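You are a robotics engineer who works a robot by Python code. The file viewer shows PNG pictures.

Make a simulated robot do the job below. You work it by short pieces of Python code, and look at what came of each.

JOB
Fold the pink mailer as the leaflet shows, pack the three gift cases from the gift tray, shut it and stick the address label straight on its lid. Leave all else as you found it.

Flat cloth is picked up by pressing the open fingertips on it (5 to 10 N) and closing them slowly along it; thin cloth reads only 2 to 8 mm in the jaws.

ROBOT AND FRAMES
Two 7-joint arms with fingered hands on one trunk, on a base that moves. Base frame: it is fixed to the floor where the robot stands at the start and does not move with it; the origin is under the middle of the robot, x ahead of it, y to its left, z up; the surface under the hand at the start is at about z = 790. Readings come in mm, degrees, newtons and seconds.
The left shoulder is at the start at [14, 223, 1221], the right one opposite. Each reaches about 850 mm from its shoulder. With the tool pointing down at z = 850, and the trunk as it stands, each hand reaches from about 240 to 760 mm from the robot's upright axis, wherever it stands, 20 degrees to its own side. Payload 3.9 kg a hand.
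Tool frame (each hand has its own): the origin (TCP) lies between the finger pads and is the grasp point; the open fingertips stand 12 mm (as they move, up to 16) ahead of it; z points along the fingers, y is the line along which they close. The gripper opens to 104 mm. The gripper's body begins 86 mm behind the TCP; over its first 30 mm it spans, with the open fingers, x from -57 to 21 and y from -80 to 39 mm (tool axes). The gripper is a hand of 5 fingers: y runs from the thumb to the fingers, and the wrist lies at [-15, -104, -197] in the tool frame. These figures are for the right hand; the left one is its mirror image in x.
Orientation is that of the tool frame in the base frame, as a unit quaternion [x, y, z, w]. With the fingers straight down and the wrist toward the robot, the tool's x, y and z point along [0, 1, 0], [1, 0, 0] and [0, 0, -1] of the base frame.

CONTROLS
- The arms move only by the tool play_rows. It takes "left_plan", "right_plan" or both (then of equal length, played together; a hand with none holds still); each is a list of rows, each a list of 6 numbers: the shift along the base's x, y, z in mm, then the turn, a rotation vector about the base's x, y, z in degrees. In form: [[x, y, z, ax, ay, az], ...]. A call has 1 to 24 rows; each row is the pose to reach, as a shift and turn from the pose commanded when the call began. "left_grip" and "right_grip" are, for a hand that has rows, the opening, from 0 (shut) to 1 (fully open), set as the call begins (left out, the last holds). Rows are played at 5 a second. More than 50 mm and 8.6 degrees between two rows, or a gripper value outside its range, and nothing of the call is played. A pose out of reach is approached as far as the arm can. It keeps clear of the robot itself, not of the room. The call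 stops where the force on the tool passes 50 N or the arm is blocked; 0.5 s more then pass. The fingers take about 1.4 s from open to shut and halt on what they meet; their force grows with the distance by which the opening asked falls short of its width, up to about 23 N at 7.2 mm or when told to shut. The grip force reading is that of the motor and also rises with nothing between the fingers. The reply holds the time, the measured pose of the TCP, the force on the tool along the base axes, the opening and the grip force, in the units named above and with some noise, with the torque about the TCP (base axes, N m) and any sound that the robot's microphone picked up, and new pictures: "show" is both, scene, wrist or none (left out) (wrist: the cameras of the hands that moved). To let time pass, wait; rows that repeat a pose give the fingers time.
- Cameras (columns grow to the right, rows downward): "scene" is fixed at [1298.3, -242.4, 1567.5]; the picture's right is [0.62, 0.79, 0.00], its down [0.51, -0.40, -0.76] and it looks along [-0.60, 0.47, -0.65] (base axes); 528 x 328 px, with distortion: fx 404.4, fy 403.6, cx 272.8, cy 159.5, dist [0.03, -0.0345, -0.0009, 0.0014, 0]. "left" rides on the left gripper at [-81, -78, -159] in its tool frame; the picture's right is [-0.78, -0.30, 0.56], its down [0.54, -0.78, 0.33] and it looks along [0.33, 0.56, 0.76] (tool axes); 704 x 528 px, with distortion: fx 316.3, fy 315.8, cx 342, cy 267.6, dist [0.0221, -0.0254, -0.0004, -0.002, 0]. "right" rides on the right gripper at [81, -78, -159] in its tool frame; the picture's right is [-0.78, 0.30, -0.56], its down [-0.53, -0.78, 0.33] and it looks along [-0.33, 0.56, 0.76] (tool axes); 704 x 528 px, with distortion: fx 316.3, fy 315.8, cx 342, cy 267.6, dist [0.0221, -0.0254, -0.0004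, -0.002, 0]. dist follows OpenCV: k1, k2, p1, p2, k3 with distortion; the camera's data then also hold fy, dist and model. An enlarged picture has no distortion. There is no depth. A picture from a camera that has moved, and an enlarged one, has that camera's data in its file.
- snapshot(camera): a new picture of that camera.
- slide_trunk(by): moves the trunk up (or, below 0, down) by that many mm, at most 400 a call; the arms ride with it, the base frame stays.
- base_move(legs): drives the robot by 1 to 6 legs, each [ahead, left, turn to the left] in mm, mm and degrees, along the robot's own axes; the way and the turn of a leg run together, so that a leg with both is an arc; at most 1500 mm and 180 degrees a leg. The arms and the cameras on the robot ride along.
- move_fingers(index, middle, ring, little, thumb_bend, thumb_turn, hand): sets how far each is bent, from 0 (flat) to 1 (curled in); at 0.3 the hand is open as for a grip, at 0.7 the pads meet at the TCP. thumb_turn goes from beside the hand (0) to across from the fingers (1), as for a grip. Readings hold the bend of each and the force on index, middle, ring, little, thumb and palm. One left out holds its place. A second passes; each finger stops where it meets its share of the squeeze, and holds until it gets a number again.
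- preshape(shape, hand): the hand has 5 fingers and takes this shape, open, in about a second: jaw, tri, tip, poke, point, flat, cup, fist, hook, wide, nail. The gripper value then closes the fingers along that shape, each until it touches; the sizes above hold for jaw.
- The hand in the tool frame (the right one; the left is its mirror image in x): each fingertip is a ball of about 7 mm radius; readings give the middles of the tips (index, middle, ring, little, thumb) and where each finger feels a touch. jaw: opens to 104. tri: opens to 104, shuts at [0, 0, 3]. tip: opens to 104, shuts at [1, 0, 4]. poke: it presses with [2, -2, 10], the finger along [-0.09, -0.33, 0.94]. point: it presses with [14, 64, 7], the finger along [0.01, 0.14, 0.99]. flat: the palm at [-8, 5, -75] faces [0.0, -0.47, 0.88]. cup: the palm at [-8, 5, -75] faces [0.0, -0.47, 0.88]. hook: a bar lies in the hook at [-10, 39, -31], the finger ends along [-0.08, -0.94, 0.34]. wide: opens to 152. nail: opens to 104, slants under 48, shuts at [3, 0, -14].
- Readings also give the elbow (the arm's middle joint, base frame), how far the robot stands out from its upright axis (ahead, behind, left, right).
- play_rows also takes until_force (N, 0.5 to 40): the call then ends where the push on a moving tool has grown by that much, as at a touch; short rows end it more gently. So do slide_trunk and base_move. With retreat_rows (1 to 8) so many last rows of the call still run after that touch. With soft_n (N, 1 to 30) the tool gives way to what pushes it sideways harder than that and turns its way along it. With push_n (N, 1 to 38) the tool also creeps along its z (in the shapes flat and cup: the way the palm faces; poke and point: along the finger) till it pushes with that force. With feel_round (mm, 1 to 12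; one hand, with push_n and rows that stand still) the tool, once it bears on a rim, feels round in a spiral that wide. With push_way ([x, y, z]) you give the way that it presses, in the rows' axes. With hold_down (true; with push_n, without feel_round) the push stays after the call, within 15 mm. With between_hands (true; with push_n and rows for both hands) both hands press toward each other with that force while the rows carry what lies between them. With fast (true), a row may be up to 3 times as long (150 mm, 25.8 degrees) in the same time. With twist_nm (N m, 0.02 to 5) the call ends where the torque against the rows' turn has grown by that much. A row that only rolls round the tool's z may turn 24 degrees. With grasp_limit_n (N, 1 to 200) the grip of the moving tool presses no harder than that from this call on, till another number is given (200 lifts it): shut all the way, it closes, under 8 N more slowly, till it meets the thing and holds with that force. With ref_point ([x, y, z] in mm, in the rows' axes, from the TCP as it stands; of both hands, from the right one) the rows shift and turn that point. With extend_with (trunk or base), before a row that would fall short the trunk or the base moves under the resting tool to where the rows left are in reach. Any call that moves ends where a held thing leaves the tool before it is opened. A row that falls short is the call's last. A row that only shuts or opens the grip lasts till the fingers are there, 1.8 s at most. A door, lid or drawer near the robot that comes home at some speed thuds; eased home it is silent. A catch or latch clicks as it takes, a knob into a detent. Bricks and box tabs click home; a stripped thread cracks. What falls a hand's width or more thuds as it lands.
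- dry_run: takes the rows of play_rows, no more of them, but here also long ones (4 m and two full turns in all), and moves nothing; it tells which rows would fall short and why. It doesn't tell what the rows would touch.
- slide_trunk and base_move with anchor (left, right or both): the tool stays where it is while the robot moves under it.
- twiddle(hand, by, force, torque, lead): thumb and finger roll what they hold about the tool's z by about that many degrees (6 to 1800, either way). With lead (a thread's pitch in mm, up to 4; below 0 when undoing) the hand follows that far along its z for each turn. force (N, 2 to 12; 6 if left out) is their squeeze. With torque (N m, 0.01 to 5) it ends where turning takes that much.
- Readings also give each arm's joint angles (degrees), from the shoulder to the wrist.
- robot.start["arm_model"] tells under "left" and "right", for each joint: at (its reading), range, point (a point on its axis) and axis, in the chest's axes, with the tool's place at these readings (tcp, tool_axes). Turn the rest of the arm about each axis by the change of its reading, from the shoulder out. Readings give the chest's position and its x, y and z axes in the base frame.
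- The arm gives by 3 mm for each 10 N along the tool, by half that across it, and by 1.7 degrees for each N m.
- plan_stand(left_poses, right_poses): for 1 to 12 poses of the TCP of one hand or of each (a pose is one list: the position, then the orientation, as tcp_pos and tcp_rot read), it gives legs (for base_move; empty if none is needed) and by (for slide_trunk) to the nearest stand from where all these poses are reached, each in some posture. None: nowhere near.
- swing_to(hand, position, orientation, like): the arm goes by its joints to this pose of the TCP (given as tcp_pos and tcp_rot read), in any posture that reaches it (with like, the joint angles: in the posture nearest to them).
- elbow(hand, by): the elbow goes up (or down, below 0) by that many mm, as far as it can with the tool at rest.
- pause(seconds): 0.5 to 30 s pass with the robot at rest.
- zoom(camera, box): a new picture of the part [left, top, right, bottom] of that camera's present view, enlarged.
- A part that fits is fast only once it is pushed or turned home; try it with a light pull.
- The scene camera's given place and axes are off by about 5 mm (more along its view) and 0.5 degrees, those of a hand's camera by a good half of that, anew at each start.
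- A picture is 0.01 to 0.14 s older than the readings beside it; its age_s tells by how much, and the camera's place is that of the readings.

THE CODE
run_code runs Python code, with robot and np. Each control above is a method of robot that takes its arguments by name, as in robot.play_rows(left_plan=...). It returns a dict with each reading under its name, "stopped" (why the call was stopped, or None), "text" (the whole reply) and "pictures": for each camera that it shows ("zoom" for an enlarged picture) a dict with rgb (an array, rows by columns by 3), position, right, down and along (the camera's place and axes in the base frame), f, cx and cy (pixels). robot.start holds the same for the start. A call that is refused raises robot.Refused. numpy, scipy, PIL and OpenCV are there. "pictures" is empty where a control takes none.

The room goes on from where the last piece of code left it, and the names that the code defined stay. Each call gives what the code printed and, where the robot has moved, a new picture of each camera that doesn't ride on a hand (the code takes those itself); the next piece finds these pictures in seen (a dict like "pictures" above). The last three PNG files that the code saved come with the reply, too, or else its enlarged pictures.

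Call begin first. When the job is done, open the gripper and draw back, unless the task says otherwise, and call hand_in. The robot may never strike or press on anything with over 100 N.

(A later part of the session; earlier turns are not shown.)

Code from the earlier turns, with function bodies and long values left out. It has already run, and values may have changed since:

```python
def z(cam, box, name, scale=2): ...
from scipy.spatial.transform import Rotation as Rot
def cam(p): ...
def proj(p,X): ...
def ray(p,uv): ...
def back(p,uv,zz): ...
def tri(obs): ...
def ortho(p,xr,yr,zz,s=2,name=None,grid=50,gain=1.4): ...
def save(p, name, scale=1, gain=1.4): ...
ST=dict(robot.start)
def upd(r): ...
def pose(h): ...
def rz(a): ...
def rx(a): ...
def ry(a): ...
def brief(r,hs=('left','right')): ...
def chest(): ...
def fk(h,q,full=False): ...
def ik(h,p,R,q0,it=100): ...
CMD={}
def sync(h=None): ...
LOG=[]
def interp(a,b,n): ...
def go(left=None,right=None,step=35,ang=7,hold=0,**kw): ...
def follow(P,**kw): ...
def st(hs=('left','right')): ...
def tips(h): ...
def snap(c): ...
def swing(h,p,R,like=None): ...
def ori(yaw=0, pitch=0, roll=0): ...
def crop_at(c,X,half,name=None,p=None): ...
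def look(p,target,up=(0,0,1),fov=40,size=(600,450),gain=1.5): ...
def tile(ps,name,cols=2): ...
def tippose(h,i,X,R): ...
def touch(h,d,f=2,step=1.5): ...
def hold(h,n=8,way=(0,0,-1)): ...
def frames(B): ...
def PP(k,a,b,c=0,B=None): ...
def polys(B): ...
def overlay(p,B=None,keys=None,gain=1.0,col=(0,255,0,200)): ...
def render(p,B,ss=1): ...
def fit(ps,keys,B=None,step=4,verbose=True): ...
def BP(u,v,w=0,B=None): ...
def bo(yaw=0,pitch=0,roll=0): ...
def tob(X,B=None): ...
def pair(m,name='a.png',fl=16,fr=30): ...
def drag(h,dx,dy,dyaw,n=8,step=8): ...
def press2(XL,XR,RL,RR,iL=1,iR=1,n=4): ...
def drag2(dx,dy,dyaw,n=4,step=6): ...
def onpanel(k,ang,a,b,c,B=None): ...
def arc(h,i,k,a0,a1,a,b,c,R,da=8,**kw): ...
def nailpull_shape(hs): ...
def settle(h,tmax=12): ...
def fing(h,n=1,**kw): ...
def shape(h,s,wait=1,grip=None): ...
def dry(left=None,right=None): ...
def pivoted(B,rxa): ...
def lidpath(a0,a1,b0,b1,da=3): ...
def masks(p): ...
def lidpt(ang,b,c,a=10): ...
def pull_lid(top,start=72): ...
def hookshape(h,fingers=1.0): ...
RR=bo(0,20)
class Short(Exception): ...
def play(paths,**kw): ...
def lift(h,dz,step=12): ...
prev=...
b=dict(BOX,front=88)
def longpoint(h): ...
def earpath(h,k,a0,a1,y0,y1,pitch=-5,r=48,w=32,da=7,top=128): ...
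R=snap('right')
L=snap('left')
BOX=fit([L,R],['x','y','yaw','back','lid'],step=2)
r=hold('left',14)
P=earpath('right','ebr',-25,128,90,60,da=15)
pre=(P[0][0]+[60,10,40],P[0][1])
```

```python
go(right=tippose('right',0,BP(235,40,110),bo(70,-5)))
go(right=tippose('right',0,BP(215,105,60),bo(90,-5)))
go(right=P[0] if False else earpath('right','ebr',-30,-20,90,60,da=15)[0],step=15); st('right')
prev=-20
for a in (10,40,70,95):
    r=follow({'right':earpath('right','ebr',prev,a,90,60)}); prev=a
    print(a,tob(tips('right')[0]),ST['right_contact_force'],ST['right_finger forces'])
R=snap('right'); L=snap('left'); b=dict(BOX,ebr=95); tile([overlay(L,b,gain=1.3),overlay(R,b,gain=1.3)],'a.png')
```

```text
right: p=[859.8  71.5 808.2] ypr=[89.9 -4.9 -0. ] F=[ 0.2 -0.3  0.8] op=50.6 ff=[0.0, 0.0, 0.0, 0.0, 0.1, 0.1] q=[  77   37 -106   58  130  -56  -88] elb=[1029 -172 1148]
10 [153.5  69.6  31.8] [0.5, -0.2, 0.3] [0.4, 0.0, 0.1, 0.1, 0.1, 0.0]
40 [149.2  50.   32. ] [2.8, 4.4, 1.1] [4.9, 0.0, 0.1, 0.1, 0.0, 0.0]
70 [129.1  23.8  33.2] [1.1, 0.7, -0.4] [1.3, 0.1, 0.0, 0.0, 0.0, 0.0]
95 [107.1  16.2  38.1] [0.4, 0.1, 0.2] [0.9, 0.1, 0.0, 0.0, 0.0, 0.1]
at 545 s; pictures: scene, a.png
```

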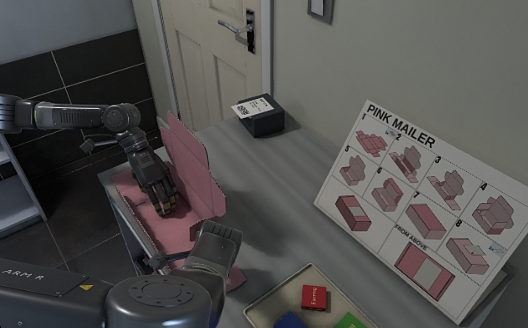

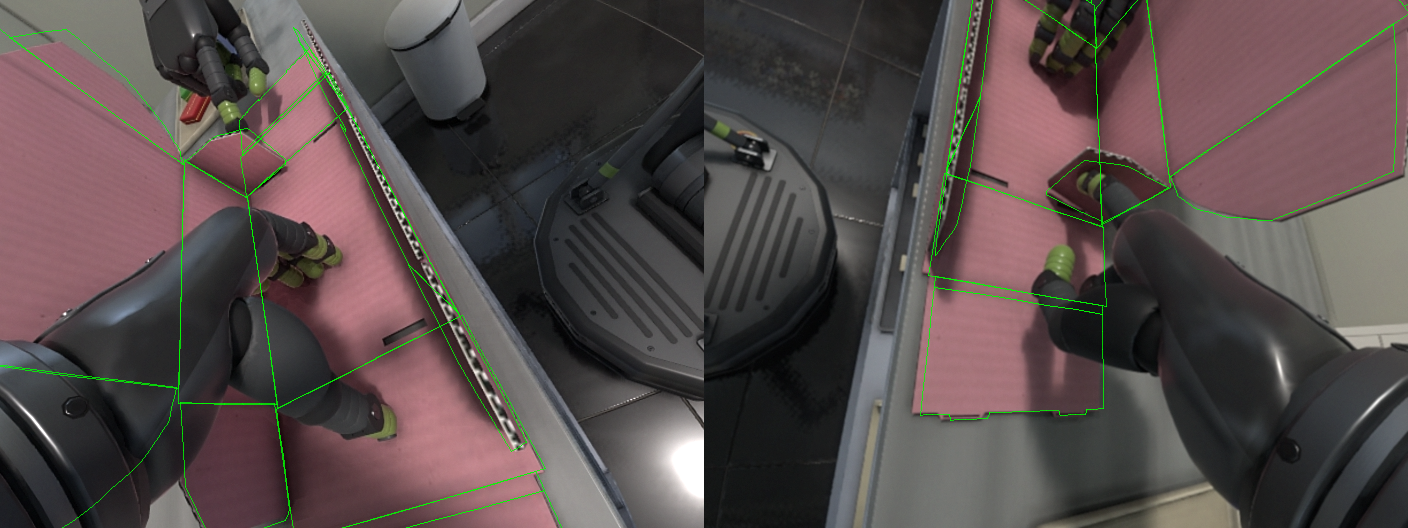

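```python
b=fit([L,R],['x','y','yaw','back'],B=dict(BOX,ebr=100),step=2); BOX.update(x=b['x'],y=b['y'],yaw=b['yaw'])
r=follow({'right':earpath('right','ebr',98,125,90,60)+earpath('right','ebr',124,125,90,60)}); print(tob(tips('right')[0]),ST['right_contact_force'],ST['right_finger forces'])
R=snap('right'); L=snap('left'); b=dict(BOX,ebr=127); tile([overlay(L,b,gain=1.3),overlay(R,b,gain=1.3)],'b.png')
go(right=tippose('right',0,BP(160,0,40),bo(65,-5)),step=12)
R=snap('right'); L=snap('left'); b=dict(BOX,ebr=90); tile([overlay(L,b,gain=1.3),overlay(R,b,gain=1.3)],'a.png')
```

```text
{'x': 612.4, 'y': -30.7, 'yaw': -1.0, 'back': 83.5} 12350
[80.8 25.6 38.6] [1.0, 0.6, 0.8] [1.0, 0.0, 0.0, 0.1, 0.0, 0.1]
at 549 s; pictures: scene, b.png, a.png
```

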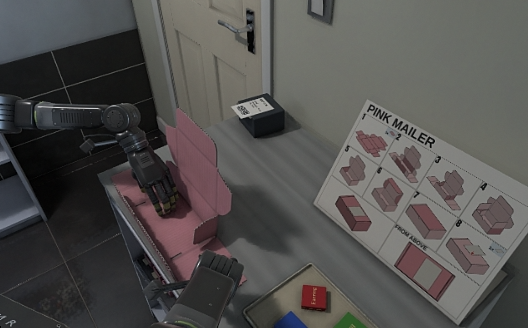

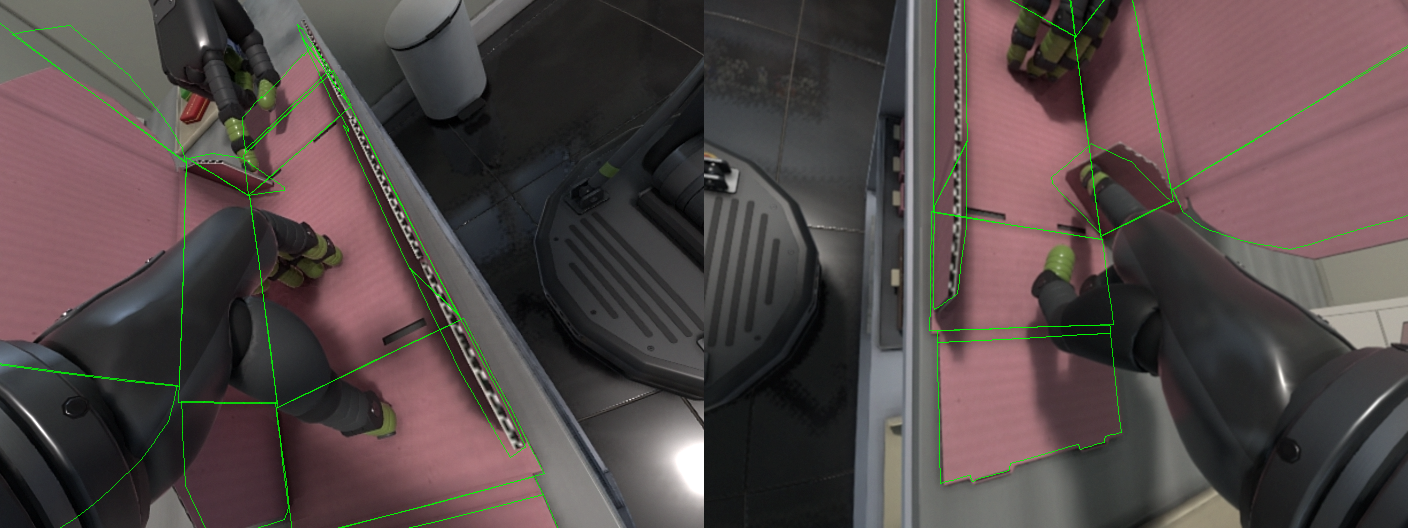

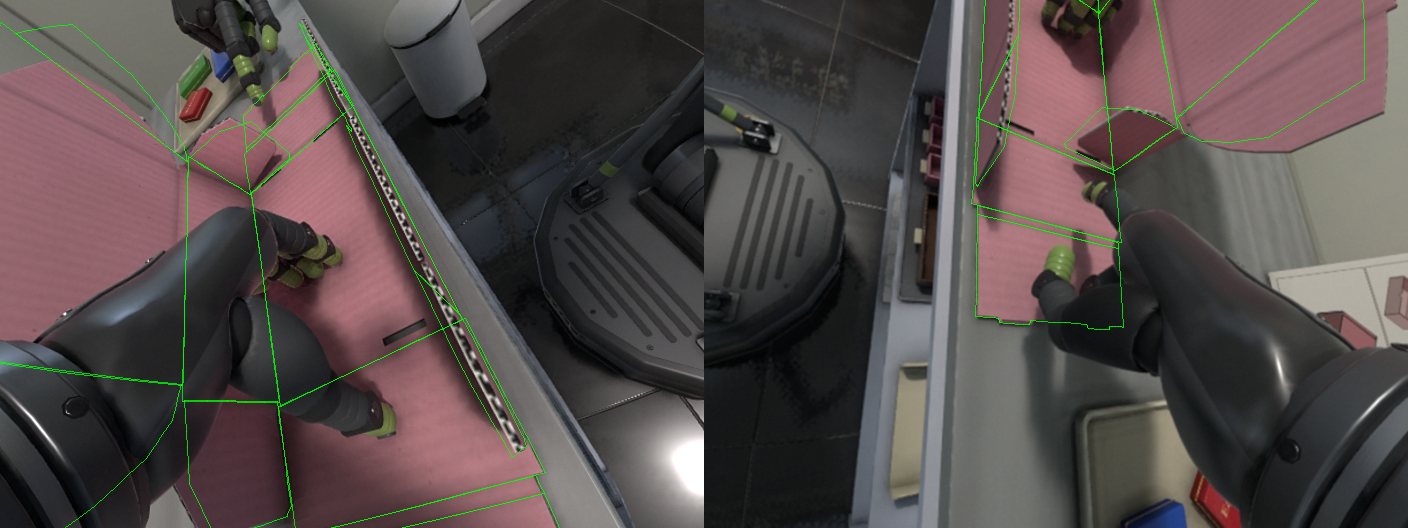

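```python
b=fit([L,R],['x','y','yaw','back','lid'],B=dict(BOX,ebr=92,back=78),step=2)
m=BP(100,40,35)
a1=crop_at('left',m,90); a2=crop_at('right',m,110)
tile([overlay(a1,b,gain=1.5),overlay(a2,b,gain=1.7)],'a.png')
```

```text
{'x': 613.2, 'y': -30.3, 'yaw': -1.1, 'back': 76.7, 'lid': 7.8} 11844
at 549 s; pictures: a.png
```

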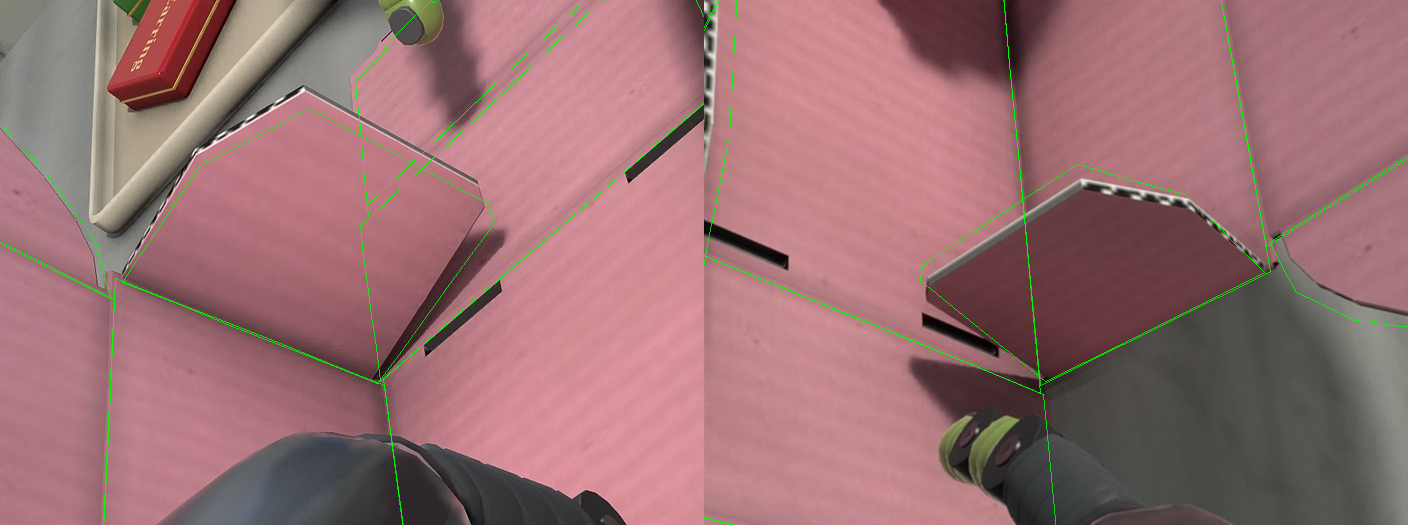

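```python
BOX=b
go(right=earpath('right','ebr',70,75,90,60,w=26)[0],step=12)
r=follow({'right':earpath('right','ebr',75,131,90,60,w=26)+earpath('right','ebr',130,131,90,60,w=26)*2}); print(tob(tips('right')[0]),ST['right_contact_force'],ST['right_finger forces'])
R=snap('right'); L=snap('left'); b=dict(BOX,ebr=131); tile([overlay(L,b,gain=1.3),overlay(R,b,gain=1.3)],'b.png')
go(right=tippose('right',0,BP(160,0,40),bo(65,-5)),step=12)
R=snap('right'); L=snap('left'); b=fit([L,R],['x','y','yaw','back','lid'],B=dict(BOX,ebr=92),step=2)
a1=crop_at('left',m,90); a2=crop_at('right',m,110)
tile([overlay(a1,b,gain=1.5),overlay(a2,b,gain=1.7)],'a.png')
```

```text
[77.7 34.1 36.7] [1.5, -0.1, -0.6] [1.2, 0.1, 0.0, 0.1, 0.0, 0.1]
{'x': 614.2, 'y': -30.6, 'yaw': -0.7, 'back': 77.0, 'lid': 7.3} 11497
at 556 s; pictures: scene, b.png, a.png
```

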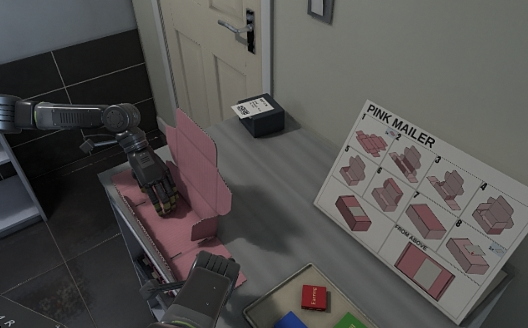

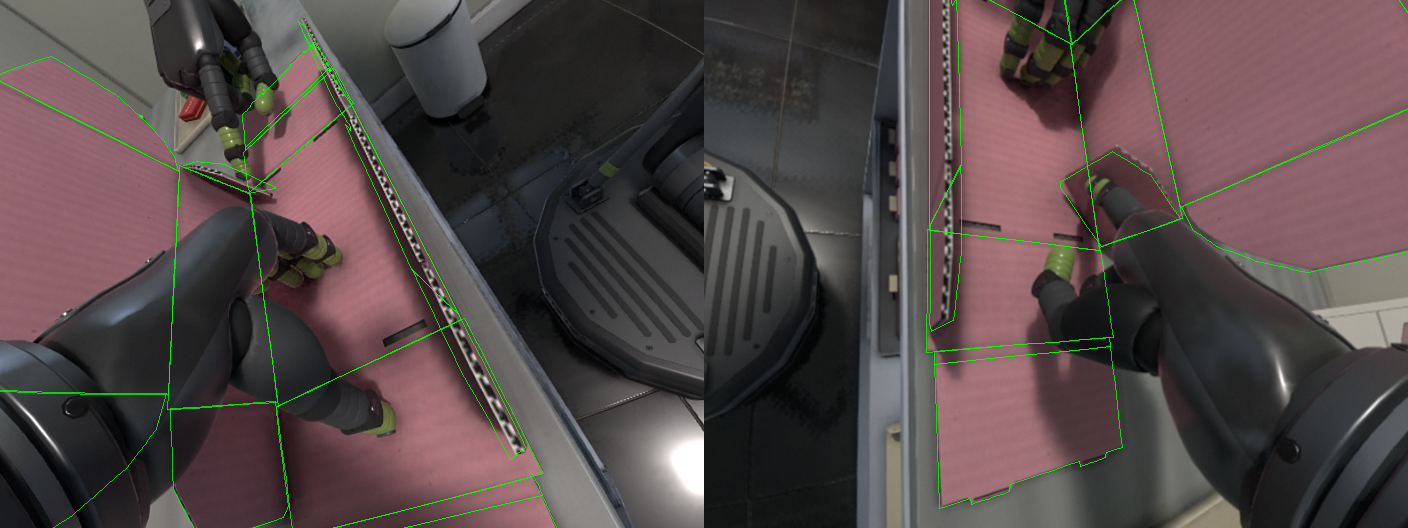

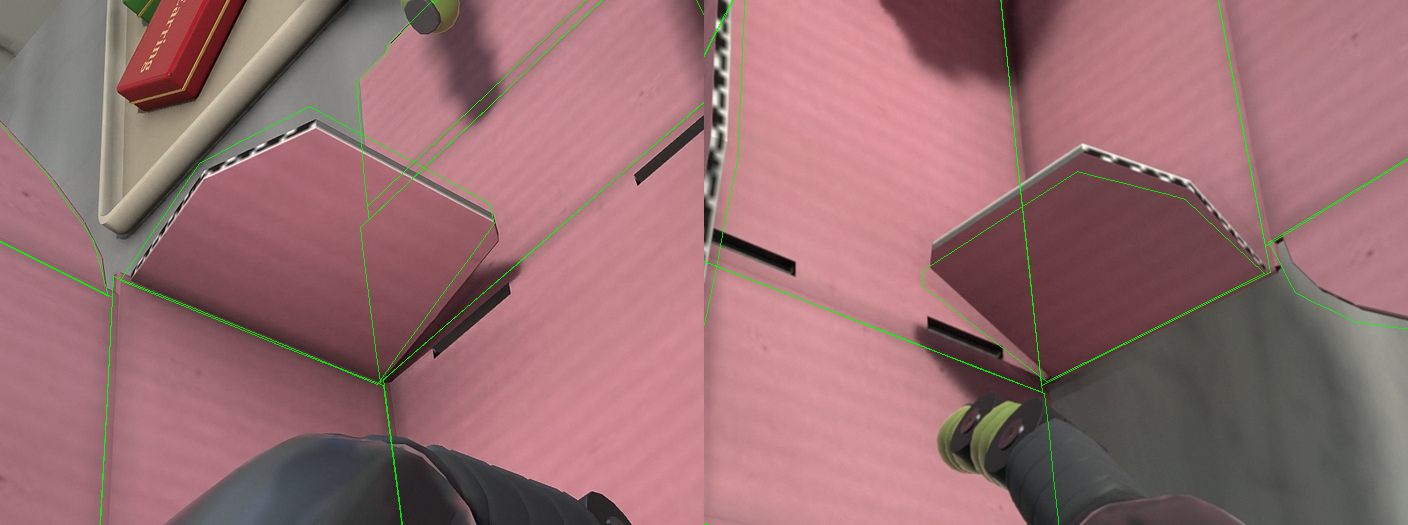

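```python
BOX=b; BOX['ebr']=98
go(right=tippose('right',0,BP(215,-10,45),bo(75,-8)),step=20)
go(right=tippose('right',0,BP(210,-100,40),bo(80,-8)),step=20)
go(right=earpath('right','efr',-30,-20,80,90,pitch=-8,w=23,r=50,da=15)[0],step=15); st('right')
prev=-20
for a in (10,25,40,60,95,124):
    r=follow({'right':earpath('right','efr',prev,a,80,90,pitch=-8,w=23,r=50)}); prev=a
    print(a,tob(tips('right')[0]),ST['right_contact_force'],ST['right_finger forces'])
R=snap('right'); L=snap('left'); b=dict(BOX,efr=126); tile([overlay(L,b,gain=1.3),overlay(R,b,gain=1.3)],'b.png')
go(right=tippose('right',0,BP(165,-15,40),bo(80,-5)),step=12)
R=snap('right'); L=snap('left'); b=dict(BOX,efr=92,front=84)
m=BP(100,-25,35)
a1=crop_at('left',m,110); a2=crop_at('right',m,130)
tile([overlay(a1,b,gain=1.5),overlay(a2,b,gain=1.7)],'a.png')
```

```text
right: p=[ 861.8 -131.2  801.8] ypr=[79.2 -8.  -0.3] F=[ 0.4  0.6 -1. ] op=50.3 ff=[0.0, 0.1, 0.0, 0.0, 0.0, 0.1] q=[  83   64 -122  113   90  -31  -39] elb=[1133 -284 1189]
10 [159.8 -68.   18.8] [0.0, -0.9, 1.0] [0.8, 0.0, 0.0, 0.0, 0.1, 0.0]
25 [145.1 -48.3  32.4] [0.5, -1.6, -0.7] [1.1, 0.1, 0.1, 0.0, 0.0, 0.0]
40 [153.  -42.5  19.3] [0.8, -0.5, 0.8] [0.8, 0.0, 0.1, 0.0, 0.0, 0.1]
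60 [139.  -30.5  23.4] [0.9, -0.5, -0.1] [0.7, 0.2, 0.0, 0.1, 0.0, 0.1]
95 [113.9 -29.   20.4] [0.7, 0.4, 1.0] [0.7, 0.0, 0.0, 0.0, 0.0, 0.0]
124 [ 77.5 -13.7  29.4] [-0.2, 0.1, 0.0] [0.1, 0.0, 0.1, 0.0, 0.2, 0.0]
at 571 s; pictures: scene, b.png, a.png
```

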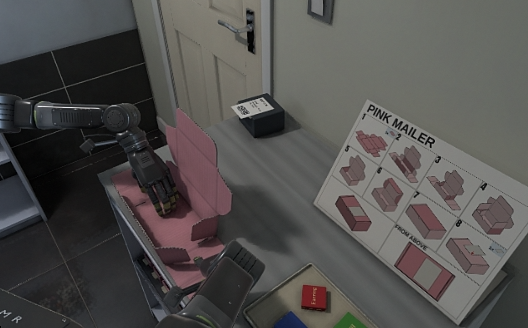

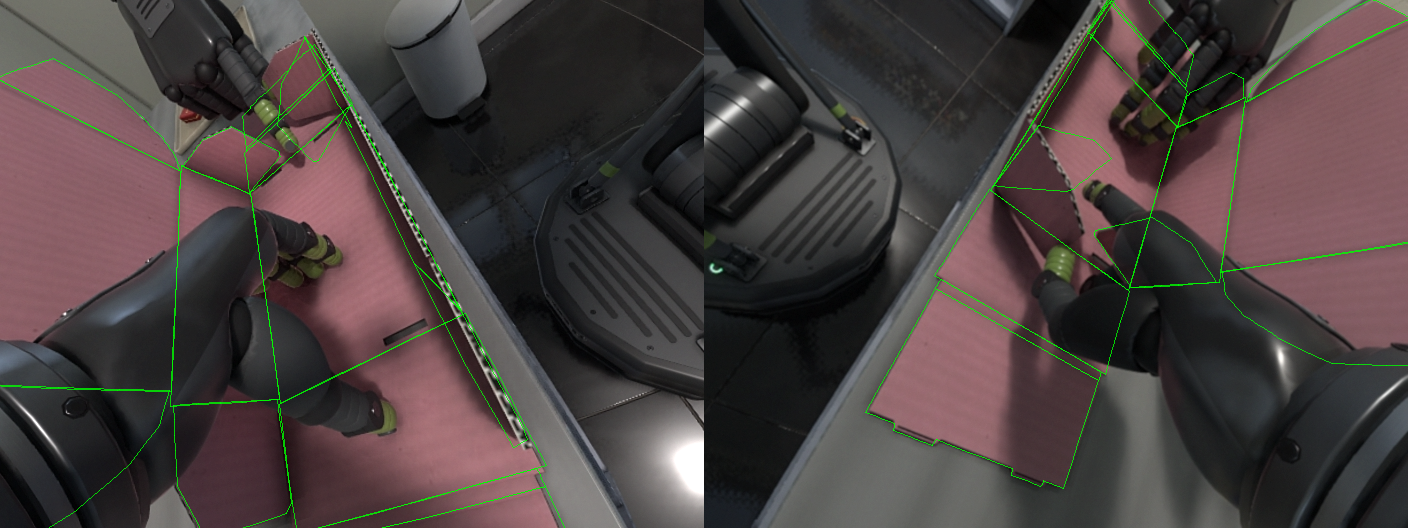

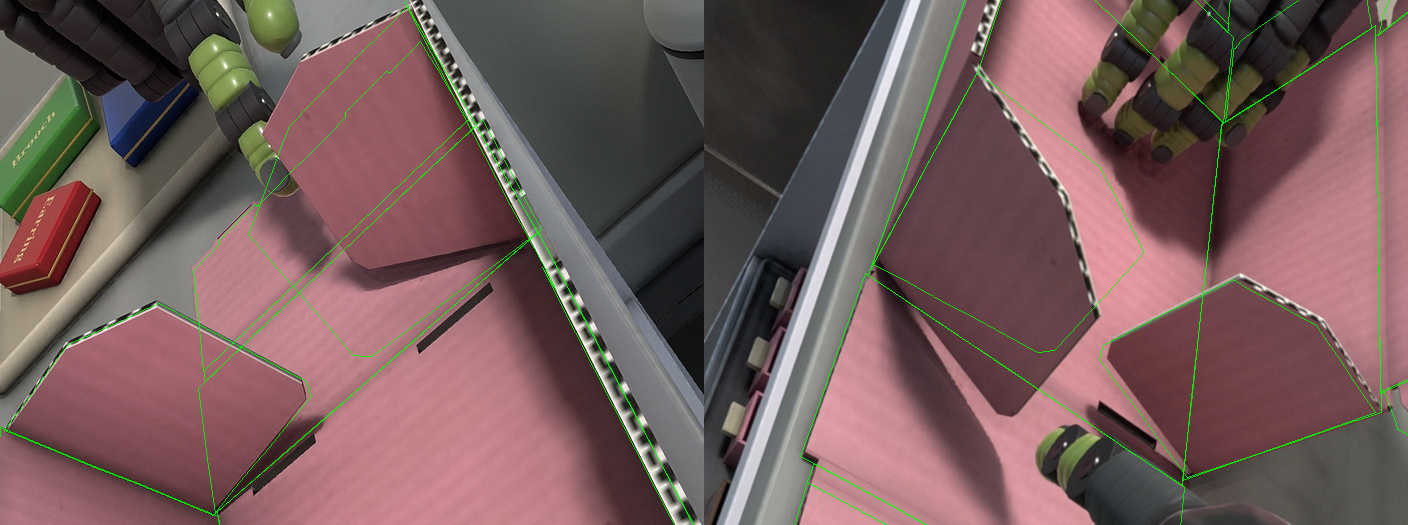

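```python
def play(paths, **kw):
    args=dict(kw)
    for h,P in paths.items():
        p0,R0_=CMD[h]
        args[h+'_plan']=[[float(v) for v in np.r_[np.array(p)-p0,(R*R0_.inv()).as_rotvec(degrees=True)]] for p,R in P]
    r=upd(robot.play_rows(**args)); LOG.append(r['text'])
    special=any(k in kw for k in('push_n','soft_n'))
    for h,P in paths.items():
        if r['stopped'] or special: sync(h)
        else: CMD[h]=(np.array(P[-1][0],float),P[-1][1])
    for line in r['text'].split('\n'):
        if any(w in line.lower() for w in('sound','click','short','thud','heard','microphone','reach')): print('  >>',line)
    if 'out of reach' in r['text']:
        sync(); raise Short('fell short')
    return r
def recal(*hs):
    hs=hs or ('left','right'); A={h:[] for h in hs}
    upd(robot.pause(seconds=0.5))
    for i in range(3):
        upd(robot.pause(seconds=0.5))
        for h in hs: A[h].append(pose(h))
    for h in hs: CMD[h]=(np.mean([a[0] for a in A[h]],0),Rot.concatenate([a[1] for a in A[h]]).mean())
def lift(h,dz,step=12):
    tgt=pose(h)[0]+[0,0,dz]
    for i in range(4):
        sync(h); r=go(**{h:(tgt,None)},step=step,hold=1)
        if np.linalg.norm(pose(h)[0]-tgt)<3: break
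    recal(h)
recal('right'); st('right')
BOX['front']=83
go(right=earpath('right','efr',40,50,80,90,pitch=-8,w=25,r=46,da=15)[0],step=10,hold=2); print(tob(tips('right')[0]),tob(onpanel('efr',50,25,46,-8.5)))
prev=50
for a in (95,124):
    P=earpath('right','efr',prev,a,80,90,pitch=-8,w=25,r=46,da=5)
    r=follow({'right':P+P[-1:]*2}); prev=a
    print(a,tob(tips('right')[0]),tob(onpanel('efr',a,25,46,-8.5)),ST['right_contact_force'],ST['right_finger forces'])
R=snap('right'); L=snap('left'); b=dict(BOX,efr=126); tile([overlay(L,b,gain=1.3),overlay(R,b,gain=1.3)],'b.png')
go(right=tippose('right',0,BP(165,-15,40),bo(80,-5)),step=12,hold=2)
b=dict(BOX,efr=92,front=78)
a1=crop_at('left',m,110); a2=crop_at('right',m,130)
tile([overlay(a1,b,gain=1.5),overlay(a2,b,gain=1.7)],'a.png')
```

```text
right: p=[877.2 -52.8 812.8] ypr=[79.3 -5.1 -0.1] F=[ 0.   0.4 -0.1] op=51.1 ff=[0.0, 0.1, 0.0, 0.0, 0.1, 0.0] q=[  80   60 -114   97  112  -37  -61] elb=[1117 -263 1182]
[142.9 -41.8  29.1] [141.6 -40.8  28.4]
95 [106.4 -22.3  34.8] [110.  -24.1  30.5] [-0.2, 0.0, -0.2] [0.6, 0.0, 0.0, 0.0, 0.0, 0.0]
124 [ 89.7 -24.1  30.7] [ 86.8 -27.8  30. ] [0.9, 0.2, 0.0] [0.6, 0.0, 0.0, 0.1, 0.0, 0.0]
at 582 s; pictures: scene, b.png, a.png
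```

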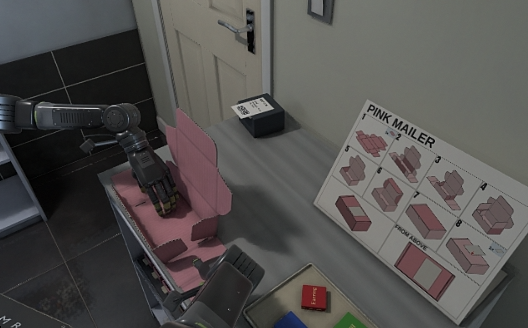

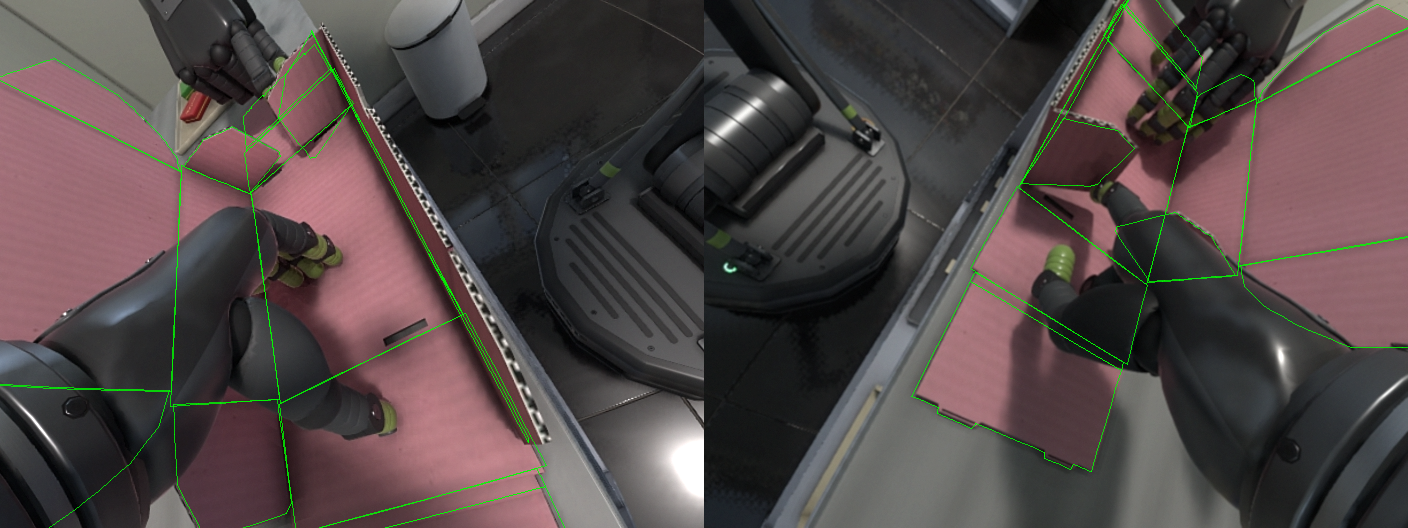

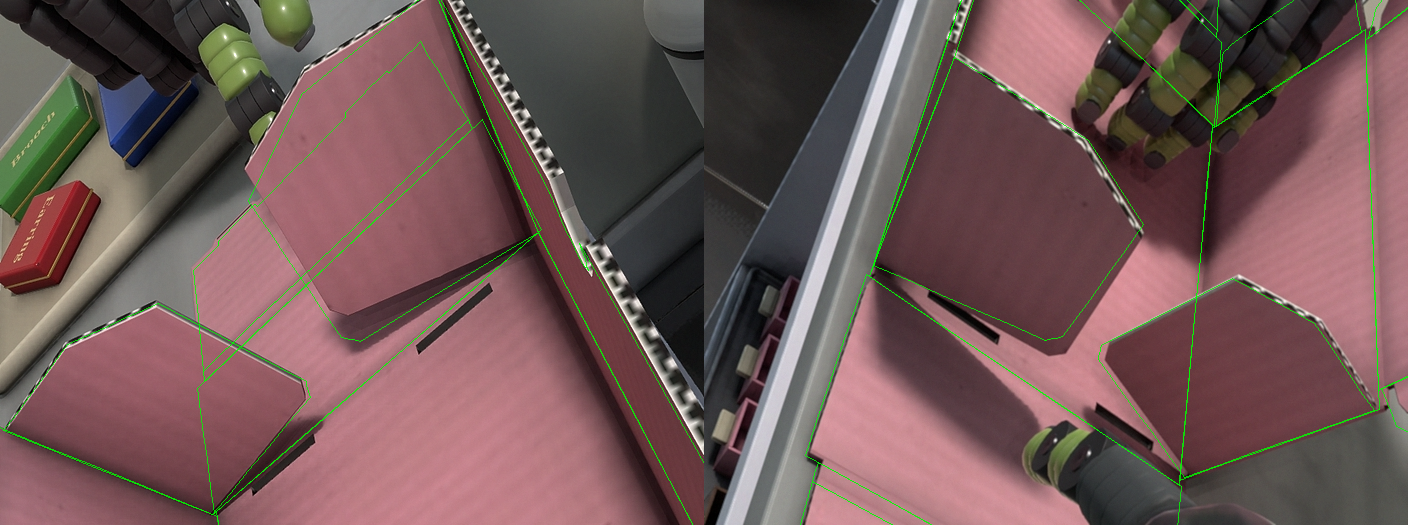

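```python
r=upd(robot.elbow(hand='right',by=-130)); recal('right'); st('right')
BOX['front']=76
go(right=earpath('right','efr',60,70,80,90,pitch=-8,w=25,r=44,da=15)[0],step=10,hold=2); print(tob(tips('right')[0]),tob(onpanel('efr',70,25,44,-8.5)))
P=earpath('right','efr',70,130,80,90,pitch=-8,w=25,r=44,da=5)
r=follow({'right':P+P[-1:]*3})
print(tob(tips('right')[0]),tob(onpanel('efr',130,25,44,-8.5)),ST['right_contact_force'],ST['right_finger forces'])
go(right=tippose('right',0,BP(165,-15,40),bo(80,-5)),step=12,hold=2)
b=dict(BOX,efr=94,front=76)
a1=crop_at('left',m,110); a2=crop_at('right',m,130)
tile([overlay(a1,b,gain=1.5),overlay(a2,b,gain=1.7)],'a.png')
```

```text
right: p=[881.5 -57.5 810.6] ypr=[79.4 -4.7  0. ] F=[-0.2  0.7  0.1] op=51.1 ff=[0.0, 0.1, 0.0, 0.1, 0.0, 0.0] q=[ 30  55 -44  97  85 -65 -56] elb=[1107 -326 1053]
[127.8 -36.   33.3] [128.5 -36.1  33.6]
[ 75.7 -38.5  40.4] [ 83.7 -35.3  33.7] [0.1, -0.2, 0.8] [0.8, 0.1, 0.0, 0.0, 0.1, 0.1]
at 594 s; pictures: scene, a.png
```

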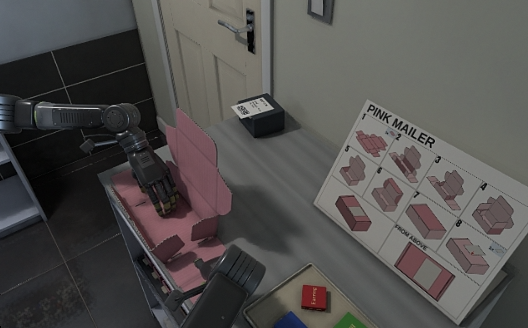

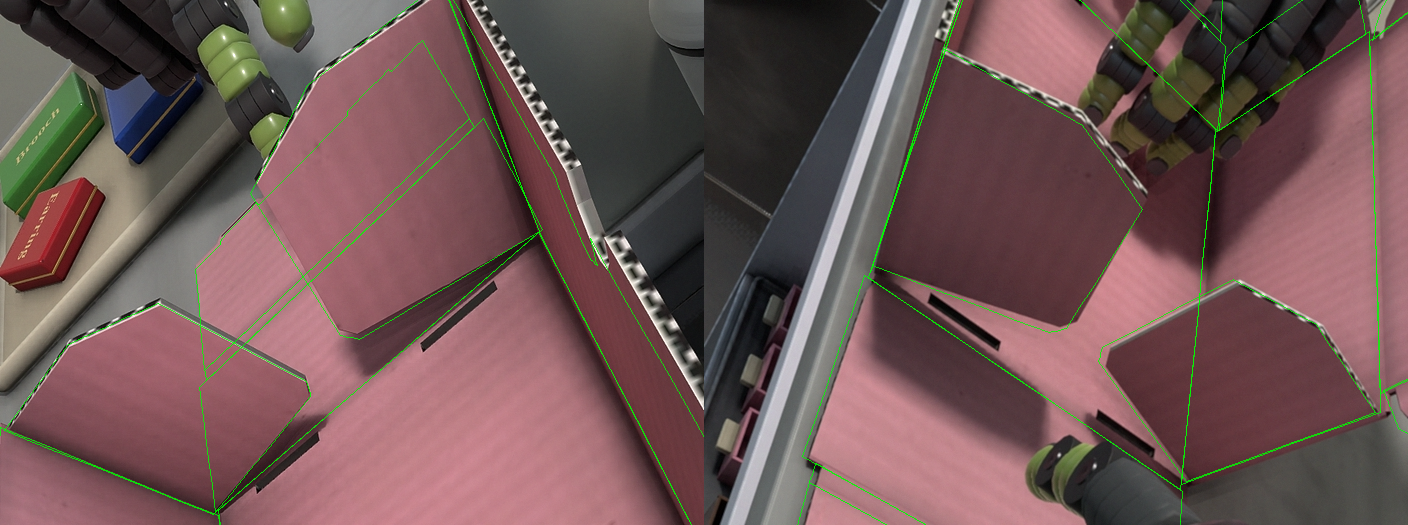

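```python
print(ST['right_fingertips'])
BOX.update(efr=96,front=73)
go(right=tippose('right',0,BP(200,-15,140),bo(70,-5)),step=25)
shape('right','jaw',grip=0.85)
lift('left',100)
go(left=(BP(-260,-30,140),bo(-70,0)))
longpoint('left')
go(right=(BP(120,-25,125),bo(80,0)))
R=snap('right'); L=snap('left'); S=snap('scene')
BOX=fit([L,R],['x','y','yaw','back','lid','front'],step=2)
tile([overlay(L,gain=1.3),overlay(R,gain=1.3)],'a.png'); st()
```

```text
[[12.1, 96.4, -24.7], [-9.4, -6.8, -57.3], [-24.5, -9.6, -62.0], [-36.9, -9.7, -66.2], [18.2, 30.7, -26.4]]
[[-12.3, 95.5, -25.1], [10.1, -7.4, -57.0], [24.2, -10.6, -61.5], [37.3, -10.1, -66.4], [-17.6, 29.8, -27.5]]
{'x': 615.6, 'y': -29.5, 'yaw': -0.8, 'back': 76.8, 'lid': 6.9, 'front': 75.2} 3858
left: p=[351.  -57.6 931. ] ypr=[-71.2   0.2   0.3] F=[0.2 0.3 0.2] op=50.5 ff=[0.1, 0.0, 0.0, 0.1, 0.1, 0.1] q=[ 32  65 -34 110  94 -68 -43] elb=[ 107 -345 1100]
right: p=[733.2 -54.5 918.4] ypr=[79.1 -0.2 -0.1] F=[ 0.2  0.4 -0.3] op=89.3 ff=[0.1, 0.0, 0.1, 0.1, 0.0, 0.0] q=[ 42  42 -46 111  77 -74 -28] elb=[1054 -258 1036]
at 616 s; pictures: scene, a.png
```

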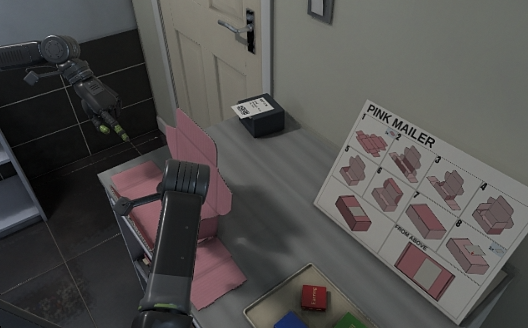

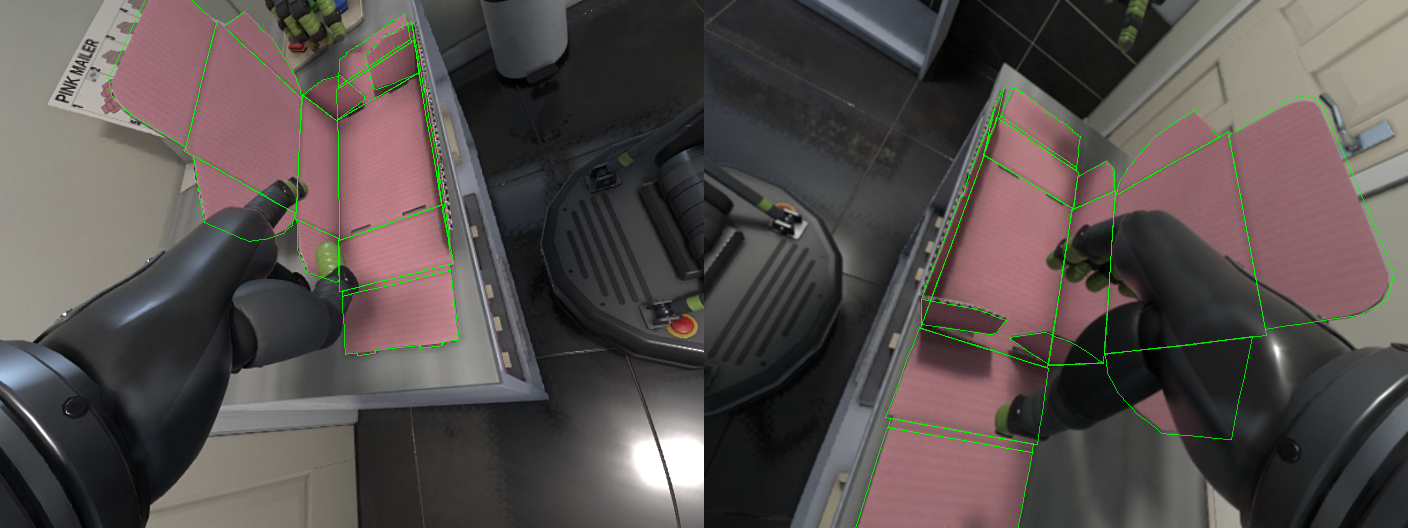

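```python
RR=bo(88,0)
go(right=(BP(24,-15,110),RR)); go(right=(BP(24,-15,28),RR),step=20)
r=touch('right',[0,0,-24],3); r=hold('right',14); st('right')
FTL=np.array([-12.3,96,-25.])
def tp(h,ft,X,R): return (np.array(X,float)-R.apply(ft),R)
def earpath(h,k,a0,a1,y0,y1,pitch=-8,r=46,w=25,da=5,top=128):
    n=max(1,int(np.ceil(abs(a1-a0)/da))); P=[]; ft=FTL*([1,1,1] if h=='left' else [-1,1,1])
    for j in range(1,n+1):
        a=a0+(a1-a0)*j/n; R_=bo(y0+(y1-y0)*np.clip(a/top,0,1),pitch)
        P.append(tp(h,ft,onpanel(k,a,w,r,-8.5),R_))
    return P
def err(h):
    p,R_=pose(h); return f"dp={p-CMD[h][0]} dr={(R_*CMD[h][1].inv()).as_rotvec(degrees=True)} ft={ST[h+'_fingertips'][0]}"
W=[tp('left',FTL,BP(-235,40,110),bo(-75,-5)),tp('left',FTL,BP(-215,105,60),bo(-90,-8))]
P=earpath('left','ebl',-30,130,-90,-60,da=15)
dry(left=W+P)
for w in W: go(left=w)
recal('left')
go(left=earpath('left','ebl',-30,-20,-90,-60,da=15)[0],step=15,hold=2); st('left')
prev=-20
for a in (15,35,60,95,128):
    P=earpath('left','ebl',prev,a,-90,-60); r=follow({'left':P+P[-1:]*2}); prev=a
    print(a,tob(tips('left')[0]),tob(onpanel('ebl',a,25,46,-8.5)),ST['left_finger forces'],err('left'))
go(left=tp('left',FTL,BP(-165,0,40),bo(-65,-5)),step=12,hold=2)
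b=dict(BOX,ebl=94); m=BP(-100,25,35)
a1=crop_at('left',m,130); a2=crop_at('right',m,110)
tile([overlay(a1,b,gain=1.5),overlay(a2,b,gain=1.7)],'a.png')
```

```text
right: p=[637.3 -44.6 803.4] ypr=[87.   0.8 -0.3] F=[ 1.1 -1.3 13.9] op=88.5 ff=[0.0, 10.2, 0.1, 0.1, 4.3, 0.0] q=[ 39  25 -57  92  68 -65 -41] elb=[ 968 -238  987]
every row is in reach
left fingertips at the last pose, as now bent (base frame): [[533.0, 4.0, 826.0], [437.0, -24.0, 872.0], [428.0, -13.0, 877.0], [422.0, -1.0, 882.0], [479.0, -32.0, 837.0]]
left: p=[373.1  80.1 798.3] ypr=[-91.1  -8.3   0.1] F=[-0.3  0.  -0.6] op=50.5 ff=[0.1, 0.0, 0.0, 0.0, 0.0, 0.0] q=[ 52  30 -47  54  80 -80 -82] elb=[ 249 -200 1046]
15 [-153.2   66.4   22.8] [-152.1   69.4   25.2] [0.6, 0.0, 0.0, 0.0, 0.0, 0.1] dp=[-0.9 -2.1 -1.3] dr=[ 0.1  0.5 -0.1] ft=[-12.9, 95.7, -24.8]
35 [-144.3   58.4   30.1] [-148.1   54.1   28.8] [1.2, 0.0, 0.0, 0.1, 0.0, 0.1] dp=[ 0.2 -1.2 -1.8] dr=[ 0.   0.3 -0. ] ft=[-7.4, 99.7, -29.2]
60 [-131.4   44.6   38. ] [-135.9   38.4   32.5] [1.0, 0.1, 0.0, 0.0, 0.1, 0.0] dp=[-0.3 -1.6 -1.2] dr=[ 0.1  0.2 -0.3] ft=[-5.2, 101.5, -32.8]
95 [-102.4   22.1   40.4] [-110.    27.7   35. ] [0.9, 0.0, 0.0, 0.0, 0.0, 0.0] dp=[-0.3 -2.3 -1.6] dr=[-0.1 -0.1 -0. ] ft=[-18.3, 101.0, -32.6]
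128 [-75.   31.1  39.5] [-83.9  32.6  33.8] [1.1, 0.0, 0.1, 0.0, 0.1, 0.0] dp=[ 0.8 -1.4 -0.4] dr=[-0.  -0.  -0.1] ft=[-16.2, 102.0, -31.9]
at 644 s; pictures: scene, a.png
```

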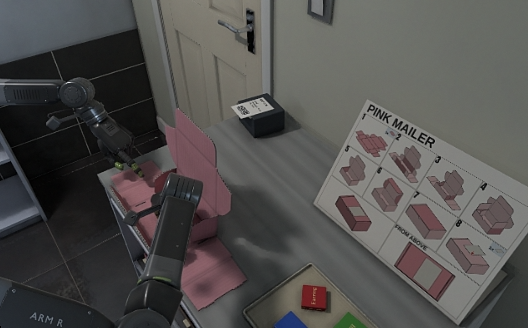

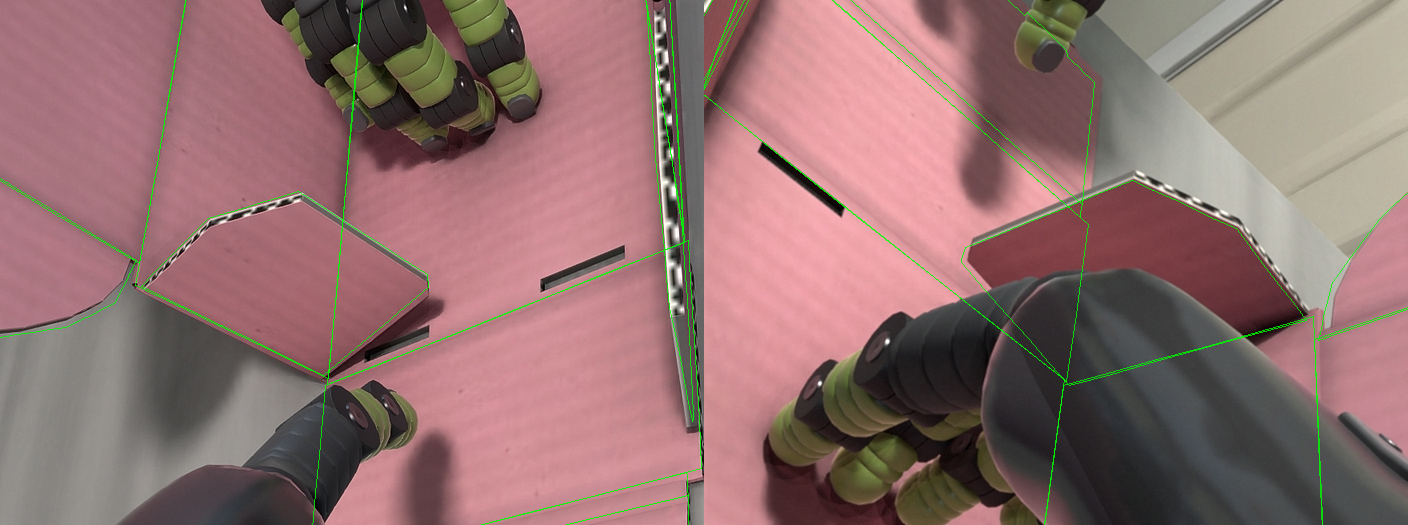

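```python
BOX['ebl']=93
go(left=tp('left',FTL,BP(-215,-10,45),bo(-75,-8)),step=20)
go(left=tp('left',FTL,BP(-210,-110,40),bo(-80,-8)),step=20)
go(left=earpath('left','efl',-30,-20,-80,-90,da=15,r=44)[0],step=15,hold=2); st('left')
prev=-20
for a in (15,35,60,95,129):
    P=earpath('left','efl',prev,a,-80,-90,r=44); r=follow({'left':P+P[-1:]*2}); prev=a
    print(a,tob(tips('left')[0]),tob(onpanel('efl',a,25,44,-8.5)),ST['left_finger forces'],err('left'))
go(left=tp('left',FTL,BP(-165,-15,40),bo(-80,-5)),step=12,hold=2)
b=dict(BOX,efl=94); m=BP(-100,-15,35)
a1=crop_at('left',m,140); a2=crop_at('right',m,120)
tile([overlay(a1,b,gain=1.5),overlay(a2,b,gain=1.7)],'a.png')
```

```text
left: p=[ 373.2 -129.1  796.9] ypr=[-80.5  -8.2   0.4] F=[ 0.4  0.3 -1. ] op=50.5 ff=[0.0, 0.1, 0.0, 0.0, 0.0, 0.1] q=[ 19  61 -43 112  77 -61 -48] elb=[ 118 -366 1064]
15 [-151.4  -71.8   19. ] [-150.2  -70.6   25. ] [0.5, 0.0, 0.0, 0.0, 0.0, 0.0] dp=[ 1.3 -1.5 -1.9] dr=[ 0.2  0.1 -0.3] ft=[-11.1, 94.2, -20.8]
35 [-142.5  -59.6   28.5] [-146.4  -56.    28.8] [1.1, 0.0, 0.0, 0.1, 0.1, 0.0] dp=[ 0.5 -0.7 -1. ] dr=[ 0.2  0.2 -0.1] ft=[-15.3, 98.8, -26.5]
60 [-134.1  -34.7   33.1] [-134.9  -41.    32.8] [1.1, 0.1, 0.1, 0.0, 0.0, 0.0] dp=[ 0.9 -0.8 -0. ] dr=[-0.   0.1 -0.3] ft=[-4.7, 96.4, -25.6]
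95 [-110.8  -23.2   32.7] [-110.1  -30.6   35.6] [0.9, 0.1, 0.0, 0.0, 0.0, 0.1] dp=[ 0.6 -1.2 -0.7] dr=[ 0.1  0.1 -0.1] ft=[-3.5, 95.3, -22.9]
129 [-83.3 -26.8  31.7] [-84.4 -35.5  34.3] [0.8, 0.0, 0.0, 0.0, 0.0, 0.0] dp=[ 1.5 -1.3 -1.7] dr=[-0.2 -0.1  0.2] ft=[-2.8, 95.8, -24.0]
at 661 s; pictures: scene, a.png
```

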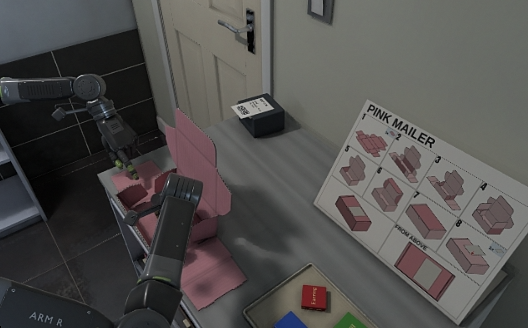

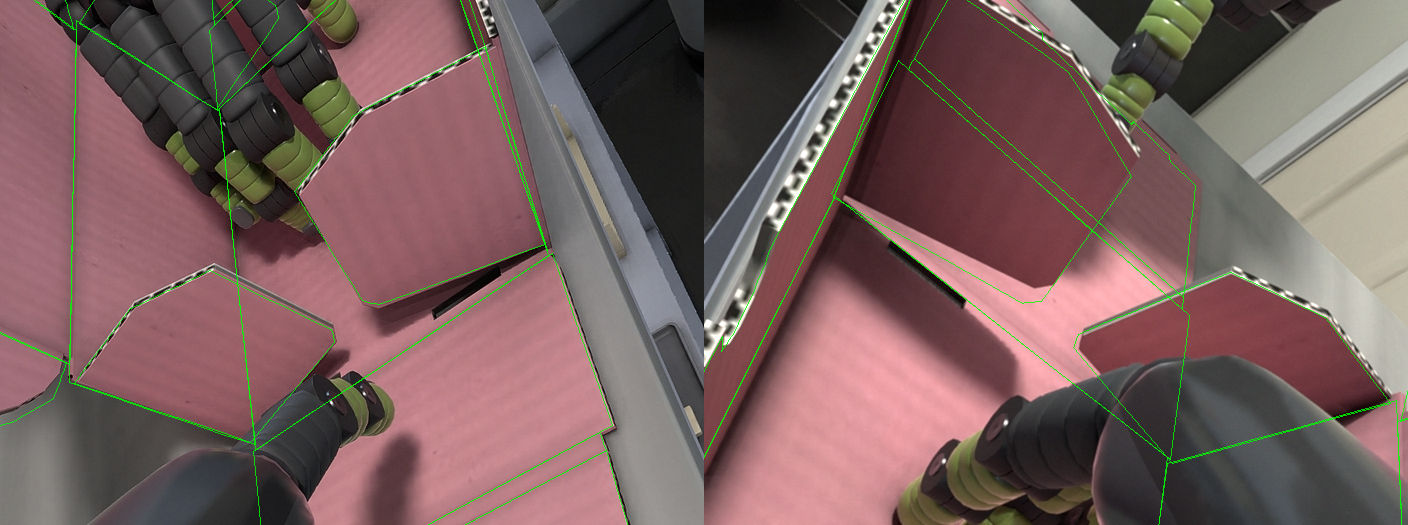

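```python
BOX.update(efl=91,front=73)
RL=bo(-45,-8)
go(left=tp('left',FTL,BP(-200,-60,60),bo(-70,-8)),step=20)
go(left=tp('left',FTL,BP(-170,-130,60),bo(-55,-8)),step=20)
go(left=tp('left',FTL,onpanel('front',55,-70,52,-9),RL),step=20)
for a in (75,84,90):
    go(left=tp('left',FTL,onpanel('front',a,-70,52,-8.5),RL),step=4,hold=2)
    print(a,tob(tips('left')[0]),tob(onpanel('front',a,-70,52,-8.5)),ST['left_finger forces'])
go(left=tp('left',FTL,onpanel('front',55,-70,52,-9),RL),step=10)
go(left=tp('left',FTL,BP(-170,-130,70),bo(-55,-8)),step=20)
go(left=tp('left',FTL,BP(-220,-40,90),bo(-70,-8)),step=25,hold=2)
R=snap('right'); L=snap('left'); b=fit([L,R],['x','y','yaw','front'],B=dict(BOX,front=85),step=2)
tile([overlay(L,b,gain=1.3),overlay(R,b,gain=1.3)],'a.png')
```

```text
75 [-70.1 -90.7  48.2] [-70. -89.  48.] [0.0, 0.0, 0.1, 0.0, 0.1, 0.0]
84 [-68.2 -82.4  49.8] [-70.  -81.2  50.8] [0.9, 0.1, 0.1, 0.0, 0.0, 0.0]
90 [-75.9 -77.   47.3] [-70.  -75.8  52. ] [0.5, 0.1, 0.1, 0.1, 0.0, 0.0]
{'x': 616.3, 'y': -29.5, 'yaw': -1.0, 'front': 85.1} 8954
at 676 s; pictures: scene, a.png
```

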